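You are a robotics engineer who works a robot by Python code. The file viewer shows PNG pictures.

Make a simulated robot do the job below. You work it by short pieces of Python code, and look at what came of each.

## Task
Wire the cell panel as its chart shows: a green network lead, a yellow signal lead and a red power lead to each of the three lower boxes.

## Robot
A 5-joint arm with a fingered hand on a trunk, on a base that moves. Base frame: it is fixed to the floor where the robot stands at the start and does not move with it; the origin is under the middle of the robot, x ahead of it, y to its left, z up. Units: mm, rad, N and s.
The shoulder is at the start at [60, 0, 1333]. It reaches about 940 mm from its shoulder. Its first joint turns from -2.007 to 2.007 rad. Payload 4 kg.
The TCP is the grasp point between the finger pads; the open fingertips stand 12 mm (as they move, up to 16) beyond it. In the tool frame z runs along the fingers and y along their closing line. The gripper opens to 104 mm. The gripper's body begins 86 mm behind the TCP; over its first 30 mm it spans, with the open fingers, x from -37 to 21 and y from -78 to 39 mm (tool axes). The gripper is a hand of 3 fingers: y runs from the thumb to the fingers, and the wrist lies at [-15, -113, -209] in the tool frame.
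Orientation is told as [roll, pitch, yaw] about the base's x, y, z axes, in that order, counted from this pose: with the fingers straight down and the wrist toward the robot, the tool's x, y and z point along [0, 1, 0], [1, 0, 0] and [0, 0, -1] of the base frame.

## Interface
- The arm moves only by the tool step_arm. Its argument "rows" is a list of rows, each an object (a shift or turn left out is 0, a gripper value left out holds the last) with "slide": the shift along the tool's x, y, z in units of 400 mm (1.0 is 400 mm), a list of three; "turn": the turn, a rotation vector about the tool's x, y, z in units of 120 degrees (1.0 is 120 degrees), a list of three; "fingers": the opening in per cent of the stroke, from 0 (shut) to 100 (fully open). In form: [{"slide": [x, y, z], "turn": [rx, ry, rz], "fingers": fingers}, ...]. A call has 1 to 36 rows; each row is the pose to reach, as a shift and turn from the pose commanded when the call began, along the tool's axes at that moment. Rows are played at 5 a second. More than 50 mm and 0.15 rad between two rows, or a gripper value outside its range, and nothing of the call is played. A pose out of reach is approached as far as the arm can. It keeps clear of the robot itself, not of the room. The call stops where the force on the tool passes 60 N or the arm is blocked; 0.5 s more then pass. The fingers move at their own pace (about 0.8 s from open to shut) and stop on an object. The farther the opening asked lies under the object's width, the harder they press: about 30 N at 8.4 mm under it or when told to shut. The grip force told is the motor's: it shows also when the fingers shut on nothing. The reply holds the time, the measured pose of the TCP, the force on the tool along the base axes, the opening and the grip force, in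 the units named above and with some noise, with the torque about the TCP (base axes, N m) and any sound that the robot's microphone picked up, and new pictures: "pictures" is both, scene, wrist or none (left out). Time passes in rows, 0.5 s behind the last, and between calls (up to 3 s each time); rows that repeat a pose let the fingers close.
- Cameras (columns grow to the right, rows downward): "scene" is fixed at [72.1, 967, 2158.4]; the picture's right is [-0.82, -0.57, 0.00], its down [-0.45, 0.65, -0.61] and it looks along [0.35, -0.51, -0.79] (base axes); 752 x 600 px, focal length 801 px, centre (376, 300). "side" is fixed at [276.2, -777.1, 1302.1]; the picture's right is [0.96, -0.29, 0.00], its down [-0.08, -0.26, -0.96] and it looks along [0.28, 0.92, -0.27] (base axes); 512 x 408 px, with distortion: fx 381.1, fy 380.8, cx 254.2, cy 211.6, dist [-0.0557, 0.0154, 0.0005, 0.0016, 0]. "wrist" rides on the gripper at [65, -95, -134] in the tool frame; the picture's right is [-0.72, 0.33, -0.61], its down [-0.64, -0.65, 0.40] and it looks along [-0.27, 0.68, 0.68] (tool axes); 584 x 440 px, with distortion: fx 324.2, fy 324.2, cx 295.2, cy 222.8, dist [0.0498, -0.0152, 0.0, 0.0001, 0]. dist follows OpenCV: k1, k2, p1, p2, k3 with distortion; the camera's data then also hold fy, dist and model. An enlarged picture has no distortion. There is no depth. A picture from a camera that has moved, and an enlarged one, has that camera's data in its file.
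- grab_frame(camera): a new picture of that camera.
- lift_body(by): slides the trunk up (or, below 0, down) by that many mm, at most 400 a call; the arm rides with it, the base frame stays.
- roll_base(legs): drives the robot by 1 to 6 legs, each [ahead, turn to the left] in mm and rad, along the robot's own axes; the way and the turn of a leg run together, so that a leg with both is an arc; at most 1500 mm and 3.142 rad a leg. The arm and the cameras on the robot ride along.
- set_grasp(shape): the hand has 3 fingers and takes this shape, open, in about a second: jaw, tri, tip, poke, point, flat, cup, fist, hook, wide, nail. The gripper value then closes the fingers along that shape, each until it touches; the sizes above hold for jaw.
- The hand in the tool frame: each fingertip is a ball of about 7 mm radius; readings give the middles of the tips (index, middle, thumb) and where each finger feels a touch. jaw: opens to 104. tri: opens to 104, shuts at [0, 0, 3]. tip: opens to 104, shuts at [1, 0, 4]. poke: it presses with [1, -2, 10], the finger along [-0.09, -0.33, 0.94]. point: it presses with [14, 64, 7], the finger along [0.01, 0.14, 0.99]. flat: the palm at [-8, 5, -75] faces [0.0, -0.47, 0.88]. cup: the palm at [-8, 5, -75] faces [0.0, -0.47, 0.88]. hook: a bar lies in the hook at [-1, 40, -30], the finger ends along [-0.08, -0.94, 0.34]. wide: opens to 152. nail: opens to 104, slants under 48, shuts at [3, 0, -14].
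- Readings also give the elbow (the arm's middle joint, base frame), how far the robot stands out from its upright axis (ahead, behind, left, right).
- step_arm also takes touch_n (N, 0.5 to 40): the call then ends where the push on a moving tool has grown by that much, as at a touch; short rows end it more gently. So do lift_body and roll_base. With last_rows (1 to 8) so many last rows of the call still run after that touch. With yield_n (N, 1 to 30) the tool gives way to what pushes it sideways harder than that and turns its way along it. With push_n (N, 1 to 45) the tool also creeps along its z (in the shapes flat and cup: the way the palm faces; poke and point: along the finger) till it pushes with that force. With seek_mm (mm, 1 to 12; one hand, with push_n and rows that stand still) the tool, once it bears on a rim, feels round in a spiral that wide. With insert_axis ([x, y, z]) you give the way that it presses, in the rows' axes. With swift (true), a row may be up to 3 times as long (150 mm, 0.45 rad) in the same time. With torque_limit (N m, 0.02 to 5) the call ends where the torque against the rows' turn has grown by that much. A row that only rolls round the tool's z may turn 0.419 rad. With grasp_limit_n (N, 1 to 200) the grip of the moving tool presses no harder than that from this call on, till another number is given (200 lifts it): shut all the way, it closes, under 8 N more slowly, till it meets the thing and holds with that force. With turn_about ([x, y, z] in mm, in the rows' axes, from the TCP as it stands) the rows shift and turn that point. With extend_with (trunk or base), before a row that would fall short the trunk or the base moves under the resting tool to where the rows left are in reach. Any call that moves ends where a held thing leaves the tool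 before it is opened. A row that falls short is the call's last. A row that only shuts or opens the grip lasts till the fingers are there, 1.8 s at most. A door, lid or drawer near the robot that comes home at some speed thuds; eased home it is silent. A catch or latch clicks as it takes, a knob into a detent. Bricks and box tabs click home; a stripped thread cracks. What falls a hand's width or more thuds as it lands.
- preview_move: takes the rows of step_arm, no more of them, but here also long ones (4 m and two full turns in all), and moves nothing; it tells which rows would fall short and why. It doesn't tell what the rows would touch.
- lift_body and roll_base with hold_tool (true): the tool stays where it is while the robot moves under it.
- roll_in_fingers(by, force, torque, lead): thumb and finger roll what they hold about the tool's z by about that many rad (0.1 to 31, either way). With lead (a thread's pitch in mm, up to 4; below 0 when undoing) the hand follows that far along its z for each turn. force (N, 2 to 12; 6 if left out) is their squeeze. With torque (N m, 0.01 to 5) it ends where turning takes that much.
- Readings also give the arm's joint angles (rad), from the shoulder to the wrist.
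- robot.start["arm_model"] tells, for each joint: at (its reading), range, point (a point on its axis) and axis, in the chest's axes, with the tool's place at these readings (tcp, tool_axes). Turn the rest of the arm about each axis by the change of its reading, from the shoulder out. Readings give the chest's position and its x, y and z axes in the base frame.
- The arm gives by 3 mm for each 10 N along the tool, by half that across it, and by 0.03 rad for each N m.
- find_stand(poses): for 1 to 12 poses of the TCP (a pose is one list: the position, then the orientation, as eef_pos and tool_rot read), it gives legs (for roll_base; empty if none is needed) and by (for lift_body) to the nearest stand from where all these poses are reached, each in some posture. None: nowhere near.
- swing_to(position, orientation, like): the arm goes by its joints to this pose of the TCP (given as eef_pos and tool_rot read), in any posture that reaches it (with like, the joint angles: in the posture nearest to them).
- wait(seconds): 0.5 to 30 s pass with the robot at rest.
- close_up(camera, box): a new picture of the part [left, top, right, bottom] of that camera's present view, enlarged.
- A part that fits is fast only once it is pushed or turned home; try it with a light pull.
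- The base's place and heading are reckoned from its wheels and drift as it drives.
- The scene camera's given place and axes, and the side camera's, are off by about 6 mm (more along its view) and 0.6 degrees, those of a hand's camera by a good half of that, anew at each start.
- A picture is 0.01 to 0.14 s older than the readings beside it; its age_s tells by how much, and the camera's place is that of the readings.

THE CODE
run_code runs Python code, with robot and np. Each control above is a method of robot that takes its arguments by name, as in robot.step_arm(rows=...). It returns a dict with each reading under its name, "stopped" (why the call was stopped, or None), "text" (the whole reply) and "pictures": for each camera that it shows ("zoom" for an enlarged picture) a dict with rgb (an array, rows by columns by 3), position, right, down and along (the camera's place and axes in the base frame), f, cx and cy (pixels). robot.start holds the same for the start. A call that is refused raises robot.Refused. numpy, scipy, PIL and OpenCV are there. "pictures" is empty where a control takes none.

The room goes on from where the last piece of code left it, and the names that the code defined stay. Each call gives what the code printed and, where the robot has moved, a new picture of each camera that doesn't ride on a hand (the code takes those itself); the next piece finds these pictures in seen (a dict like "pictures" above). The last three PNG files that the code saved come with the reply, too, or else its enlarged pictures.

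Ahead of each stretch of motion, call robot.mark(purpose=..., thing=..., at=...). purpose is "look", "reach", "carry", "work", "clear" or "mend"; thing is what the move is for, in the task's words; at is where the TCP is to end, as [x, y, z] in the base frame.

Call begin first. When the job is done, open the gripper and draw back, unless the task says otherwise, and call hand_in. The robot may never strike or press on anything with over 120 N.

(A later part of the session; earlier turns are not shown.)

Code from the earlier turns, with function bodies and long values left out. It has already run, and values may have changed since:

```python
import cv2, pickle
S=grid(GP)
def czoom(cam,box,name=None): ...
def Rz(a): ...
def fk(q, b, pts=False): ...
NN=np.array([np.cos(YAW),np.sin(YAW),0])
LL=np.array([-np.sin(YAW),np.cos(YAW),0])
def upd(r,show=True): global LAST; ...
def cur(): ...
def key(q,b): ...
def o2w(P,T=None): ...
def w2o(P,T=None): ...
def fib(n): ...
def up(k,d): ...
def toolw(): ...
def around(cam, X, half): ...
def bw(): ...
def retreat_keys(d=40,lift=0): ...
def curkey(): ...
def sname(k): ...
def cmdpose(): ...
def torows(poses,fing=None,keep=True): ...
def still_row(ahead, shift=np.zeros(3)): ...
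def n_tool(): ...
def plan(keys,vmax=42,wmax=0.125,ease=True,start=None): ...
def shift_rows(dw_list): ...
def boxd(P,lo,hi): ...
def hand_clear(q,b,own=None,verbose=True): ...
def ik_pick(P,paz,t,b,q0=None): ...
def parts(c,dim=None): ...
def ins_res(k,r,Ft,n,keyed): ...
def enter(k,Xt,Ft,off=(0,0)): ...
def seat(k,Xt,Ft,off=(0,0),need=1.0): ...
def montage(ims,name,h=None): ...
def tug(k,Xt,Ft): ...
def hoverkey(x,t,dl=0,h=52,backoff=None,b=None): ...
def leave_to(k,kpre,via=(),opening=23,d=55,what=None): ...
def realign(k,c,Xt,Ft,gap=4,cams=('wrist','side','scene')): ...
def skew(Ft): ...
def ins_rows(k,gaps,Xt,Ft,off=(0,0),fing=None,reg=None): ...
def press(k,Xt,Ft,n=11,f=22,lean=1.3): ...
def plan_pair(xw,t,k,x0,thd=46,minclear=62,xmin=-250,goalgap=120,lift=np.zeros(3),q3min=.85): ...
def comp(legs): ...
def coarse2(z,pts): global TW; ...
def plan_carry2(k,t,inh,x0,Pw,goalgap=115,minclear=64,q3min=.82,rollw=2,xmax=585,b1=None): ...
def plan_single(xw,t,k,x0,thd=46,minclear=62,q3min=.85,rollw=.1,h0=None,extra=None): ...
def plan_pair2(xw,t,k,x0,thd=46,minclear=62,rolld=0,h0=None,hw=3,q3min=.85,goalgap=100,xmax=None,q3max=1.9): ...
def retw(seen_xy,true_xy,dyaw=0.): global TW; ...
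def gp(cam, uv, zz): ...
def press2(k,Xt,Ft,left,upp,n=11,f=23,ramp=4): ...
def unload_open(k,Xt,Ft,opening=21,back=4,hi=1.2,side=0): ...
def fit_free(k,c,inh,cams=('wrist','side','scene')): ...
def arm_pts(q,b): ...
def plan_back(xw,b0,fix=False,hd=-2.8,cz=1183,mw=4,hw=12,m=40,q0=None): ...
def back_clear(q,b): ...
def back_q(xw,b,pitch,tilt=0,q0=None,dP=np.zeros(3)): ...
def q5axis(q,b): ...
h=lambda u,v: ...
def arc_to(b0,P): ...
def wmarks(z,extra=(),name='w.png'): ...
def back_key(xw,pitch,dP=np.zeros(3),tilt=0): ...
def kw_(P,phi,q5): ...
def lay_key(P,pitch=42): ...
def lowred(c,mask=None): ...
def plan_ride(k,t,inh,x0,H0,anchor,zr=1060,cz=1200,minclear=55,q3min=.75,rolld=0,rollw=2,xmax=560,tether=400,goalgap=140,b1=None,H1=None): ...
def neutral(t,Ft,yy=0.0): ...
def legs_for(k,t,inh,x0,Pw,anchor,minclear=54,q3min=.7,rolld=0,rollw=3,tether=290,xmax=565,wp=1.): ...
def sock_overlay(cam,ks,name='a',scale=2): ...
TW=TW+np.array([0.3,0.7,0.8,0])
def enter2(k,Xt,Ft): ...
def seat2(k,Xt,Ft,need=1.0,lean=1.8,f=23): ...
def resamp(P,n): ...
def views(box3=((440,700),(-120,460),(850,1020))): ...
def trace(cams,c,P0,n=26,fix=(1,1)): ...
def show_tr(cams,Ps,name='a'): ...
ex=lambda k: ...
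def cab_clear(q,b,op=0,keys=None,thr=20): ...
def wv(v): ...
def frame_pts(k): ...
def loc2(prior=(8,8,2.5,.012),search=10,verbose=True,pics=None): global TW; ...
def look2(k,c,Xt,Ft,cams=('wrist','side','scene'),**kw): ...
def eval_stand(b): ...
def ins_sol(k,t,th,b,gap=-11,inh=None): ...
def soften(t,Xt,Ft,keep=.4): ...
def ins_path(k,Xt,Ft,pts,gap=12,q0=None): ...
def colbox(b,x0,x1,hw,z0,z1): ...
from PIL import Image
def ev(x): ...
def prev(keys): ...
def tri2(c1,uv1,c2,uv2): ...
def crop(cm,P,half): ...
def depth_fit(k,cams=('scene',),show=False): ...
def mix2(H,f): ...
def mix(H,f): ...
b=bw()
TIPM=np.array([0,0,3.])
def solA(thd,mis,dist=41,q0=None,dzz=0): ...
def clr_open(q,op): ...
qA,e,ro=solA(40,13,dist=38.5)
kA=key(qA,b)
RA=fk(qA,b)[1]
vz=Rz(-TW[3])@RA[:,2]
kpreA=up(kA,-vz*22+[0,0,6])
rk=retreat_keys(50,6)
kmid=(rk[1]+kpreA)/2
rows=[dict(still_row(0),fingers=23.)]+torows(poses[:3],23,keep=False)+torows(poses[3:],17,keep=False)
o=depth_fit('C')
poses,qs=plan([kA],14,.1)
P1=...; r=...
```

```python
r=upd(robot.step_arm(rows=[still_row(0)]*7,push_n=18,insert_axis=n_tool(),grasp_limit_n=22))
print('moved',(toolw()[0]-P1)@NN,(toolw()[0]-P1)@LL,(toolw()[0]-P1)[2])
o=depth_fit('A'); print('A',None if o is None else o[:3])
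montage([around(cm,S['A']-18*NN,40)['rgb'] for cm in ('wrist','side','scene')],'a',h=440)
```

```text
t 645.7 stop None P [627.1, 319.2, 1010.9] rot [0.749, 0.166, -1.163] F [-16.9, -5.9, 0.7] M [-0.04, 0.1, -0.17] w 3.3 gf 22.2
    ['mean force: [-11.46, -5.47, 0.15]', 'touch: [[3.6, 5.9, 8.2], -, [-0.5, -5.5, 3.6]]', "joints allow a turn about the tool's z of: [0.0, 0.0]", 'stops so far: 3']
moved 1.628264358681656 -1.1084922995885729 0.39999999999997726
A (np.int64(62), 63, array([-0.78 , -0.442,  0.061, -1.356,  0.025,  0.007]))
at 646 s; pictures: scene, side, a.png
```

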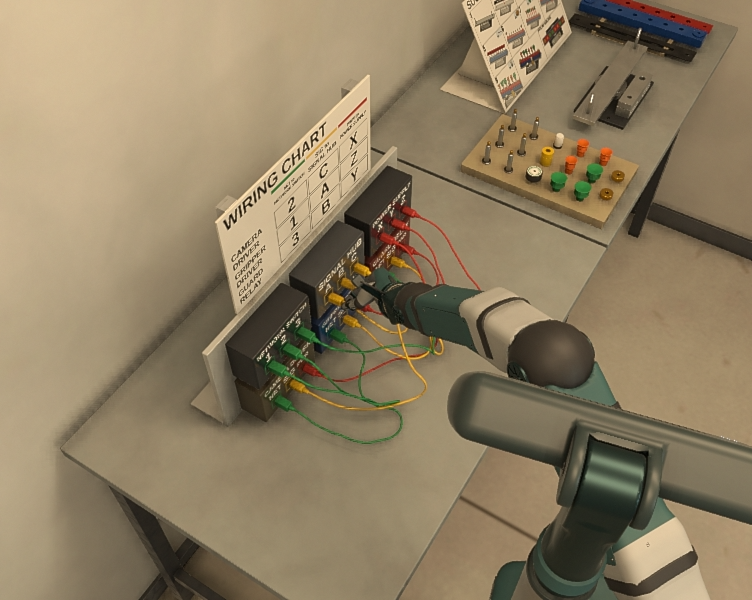

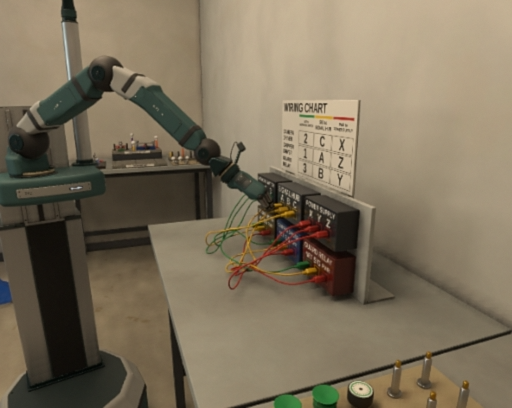

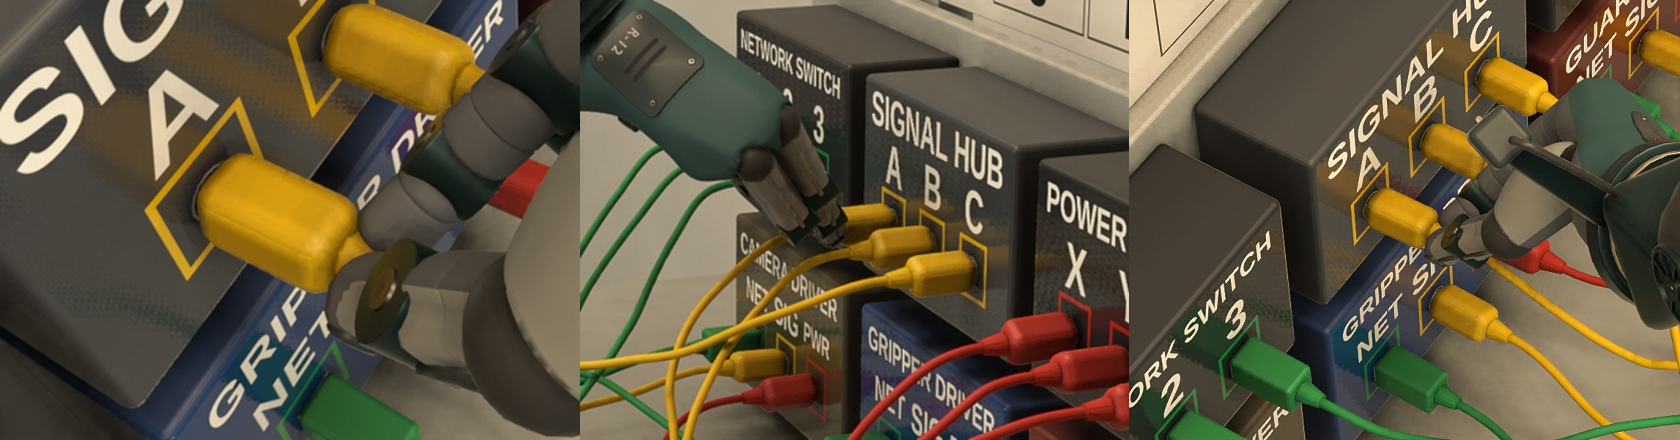

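```python
Pc,Rc=cmdpose(); Pm=cur()[0]; dv=Rz(TW[3])@(Pm-Pc); print(dv)
Hend=np.array([430,335,1130.])
robot.mark(purpose='clear',thing="wired cell panel",at=[float(v) for v in w2o(Hend)])
k0=curkey(); rk=retreat_keys(50,10)
poses,qs=plan(rk+[kw_(Hend,k0[3],k0[4])],44,.13)
for q,p in zip(qs,poses): print(o2w(p[0]).round(),q.round(2),cab_clear(q,bw(),5,keys=['Y1','Y2','Y3','G3']),hand_clear(q,bw(),'A'))
first=shift_rows([dv*.9])[0]; first['fingers']=17.
mv=torows(poses,17,keep=False)
for i,rw in enumerate(mv): rw['fingers']=float(np.interp(i,[0,2,len(mv)-2],[17,17,100]))
rows=[first]+mv
p=robot.preview_move(rows=rows); print(p['text'].split('\n')[0]); assert 'every row' in p['text']
r=upd(robot.step_arm(rows=rows))
```

```text
[-8.138 -2.168  0.261]
[ 624.  238. 1021.] [-0.81  0.85  1.47 -0.01  1.15] {'Y2': (8, 0, [620, 247, 1007]), 'Y3': (7, 6, [627, 203, 1007])} {'B': (8, 6)}
[ 609.  229. 1048.] [-0.79  0.77  1.52  0.02  1.15] {} {}
[ 582.  232. 1075.] [-0.78  0.66  1.63  0.02  1.15] {} {}
[ 551.  243. 1097.] [-0.77  0.55  1.76  0.    1.15] {} {}
[ 519.  260. 1113.] [-0.77  0.44  1.9  -0.02  1.15] {} {}
[ 488.  282. 1123.] [-0.77  0.33  2.03 -0.04  1.15] {} {}
[ 458.  307. 1128.] [-0.79  0.23  2.16 -0.07  1.15] {} {}
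[ 438.  326. 1130.] [-0.8   0.16  2.24 -0.09  1.15] {} {}
[ 430.  335. 1130.] [-0.81  0.14  2.28 -0.1   1.15] {} {}
every row is in reach
t 648.6 stop None P [412.4, 383.2, 1128.6] rot [0.753, 0.164, -1.182] F [0.2, 0.4, -1.0] M [0.02, -0.03, 0.01] w 97.6 gf 0.1
    ["joints allow a turn about the tool's z of: [0.0, 0.0]", 'stops so far: 3']
at 649 s; pictures: scene, side
```

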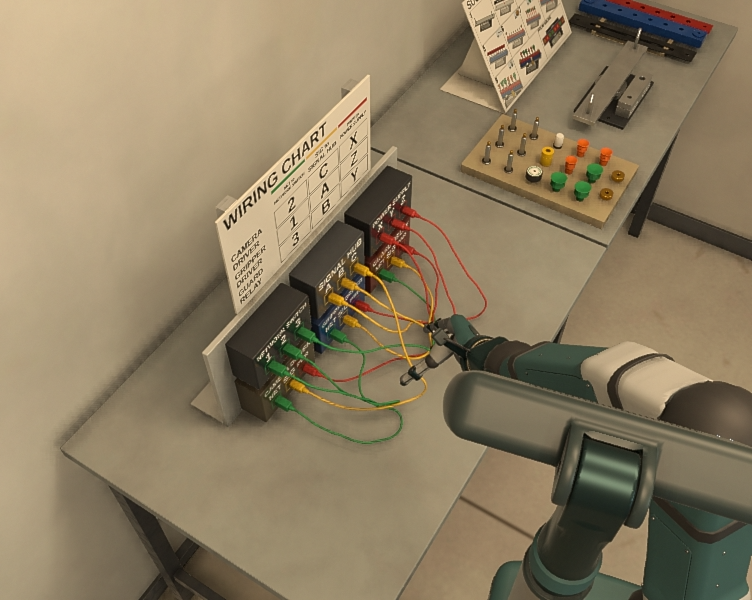

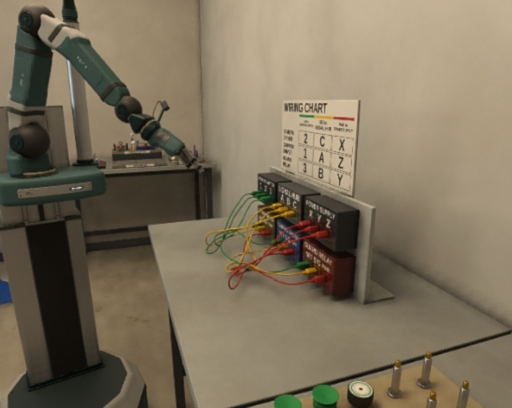

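```python
res={}
for k in ['1','2','3','A','B','C','X','Y','Z','cN','cS','cP','gN','gS','gP','rN','rS','rP']:
    o=depth_fit(k); res[k]=None if o is None else (int(o[0]),float(o[2][0].round(2)))
print(res)
Image.fromarray(czoom('scene',[225,170,505,455])['rgb']).resize((1128,900),Image.BICUBIC).save('a.png')
Image.fromarray(czoom('side',[195,165,365,300])['rgb']).resize((1024,816),Image.BICUBIC).save('b.png')
montage([czoom('scene',[205,70,405,310])['rgb'],czoom('side',[265,95,385,200])['rgb']],'c',h=500)
s0=robot.start['pictures']['scene']['rgb'].astype(float); s1=robot.grab_frame(camera='scene')['pictures']['scene']['rgb'].astype(float)
g=lambda im,b:cv2.cvtColor(im[b[1]:b[3],b[0]:b[2]].astype(np.uint8),cv2.COLOR_RGB2GRAY).astype(np.float32)
for nm,bx in dict(chart=(215,80,370,250),board=(470,120,630,215),card=(450,0,570,100)).items(): print(nm,np.round(cv2.phaseCorrelate(g(s0,bx),g(s1,bx))[0],2))
```

```text
{'1': (60, -0.77), '2': (58, -0.59), '3': (60, -0.38), 'A': (63, -0.91), 'B': (59, -1.14), 'C': (60, -0.44), 'X': (48, -0.26), 'Y': (53, -0.64), 'Z': (61, -1.08), 'cN': (61, -0.85), 'cS': (59, -0.87), 'cP': (63, -0.89), 'gN': (61, -0.31), 'gS': (63, -0.57), 'gP': (70, -0.88), 'rN': (63, 0.07), 'rS': (60, -1.09), 'rP': (56, -0.65)}
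chart [-0.01  0.06]
board [-0.03  0.04]
card [0.01 0.03]
at 679 s; pictures: a.png, b.png, c.png
```

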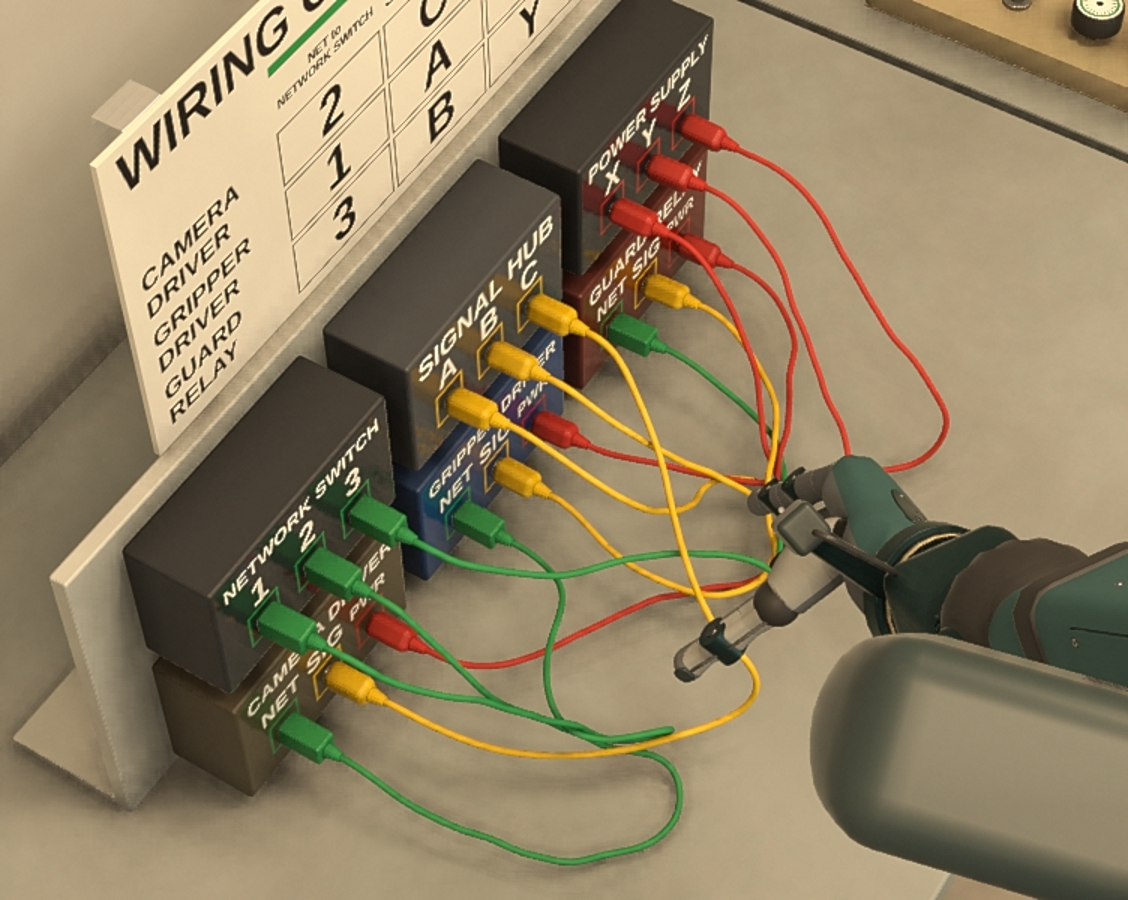

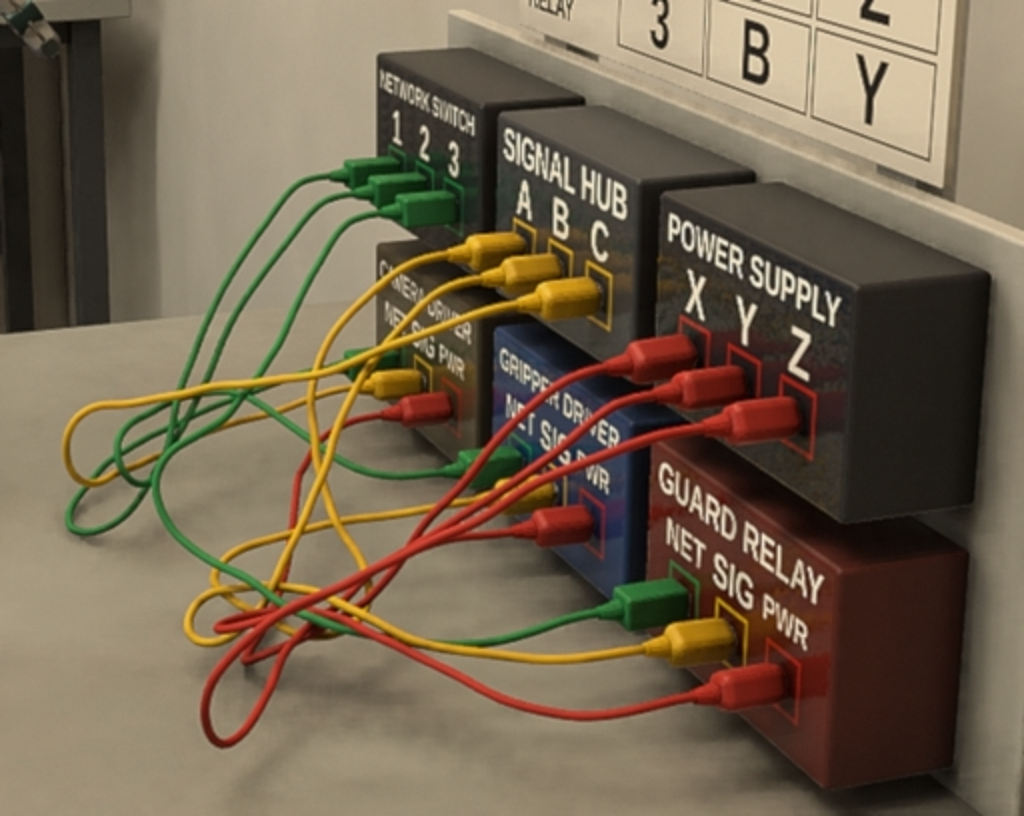

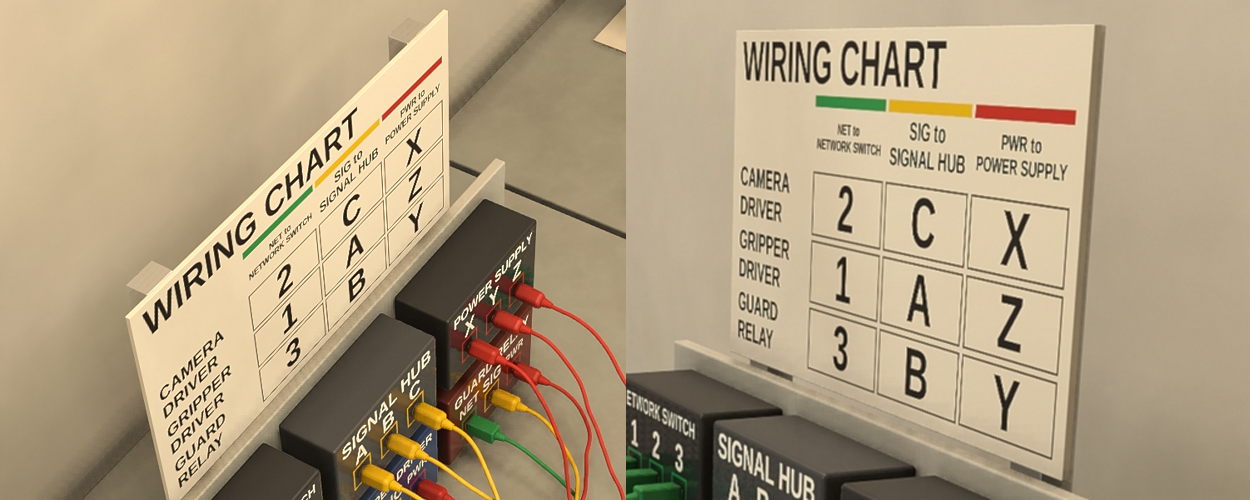

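Request:
hand_in()

```text
Handed in.
```

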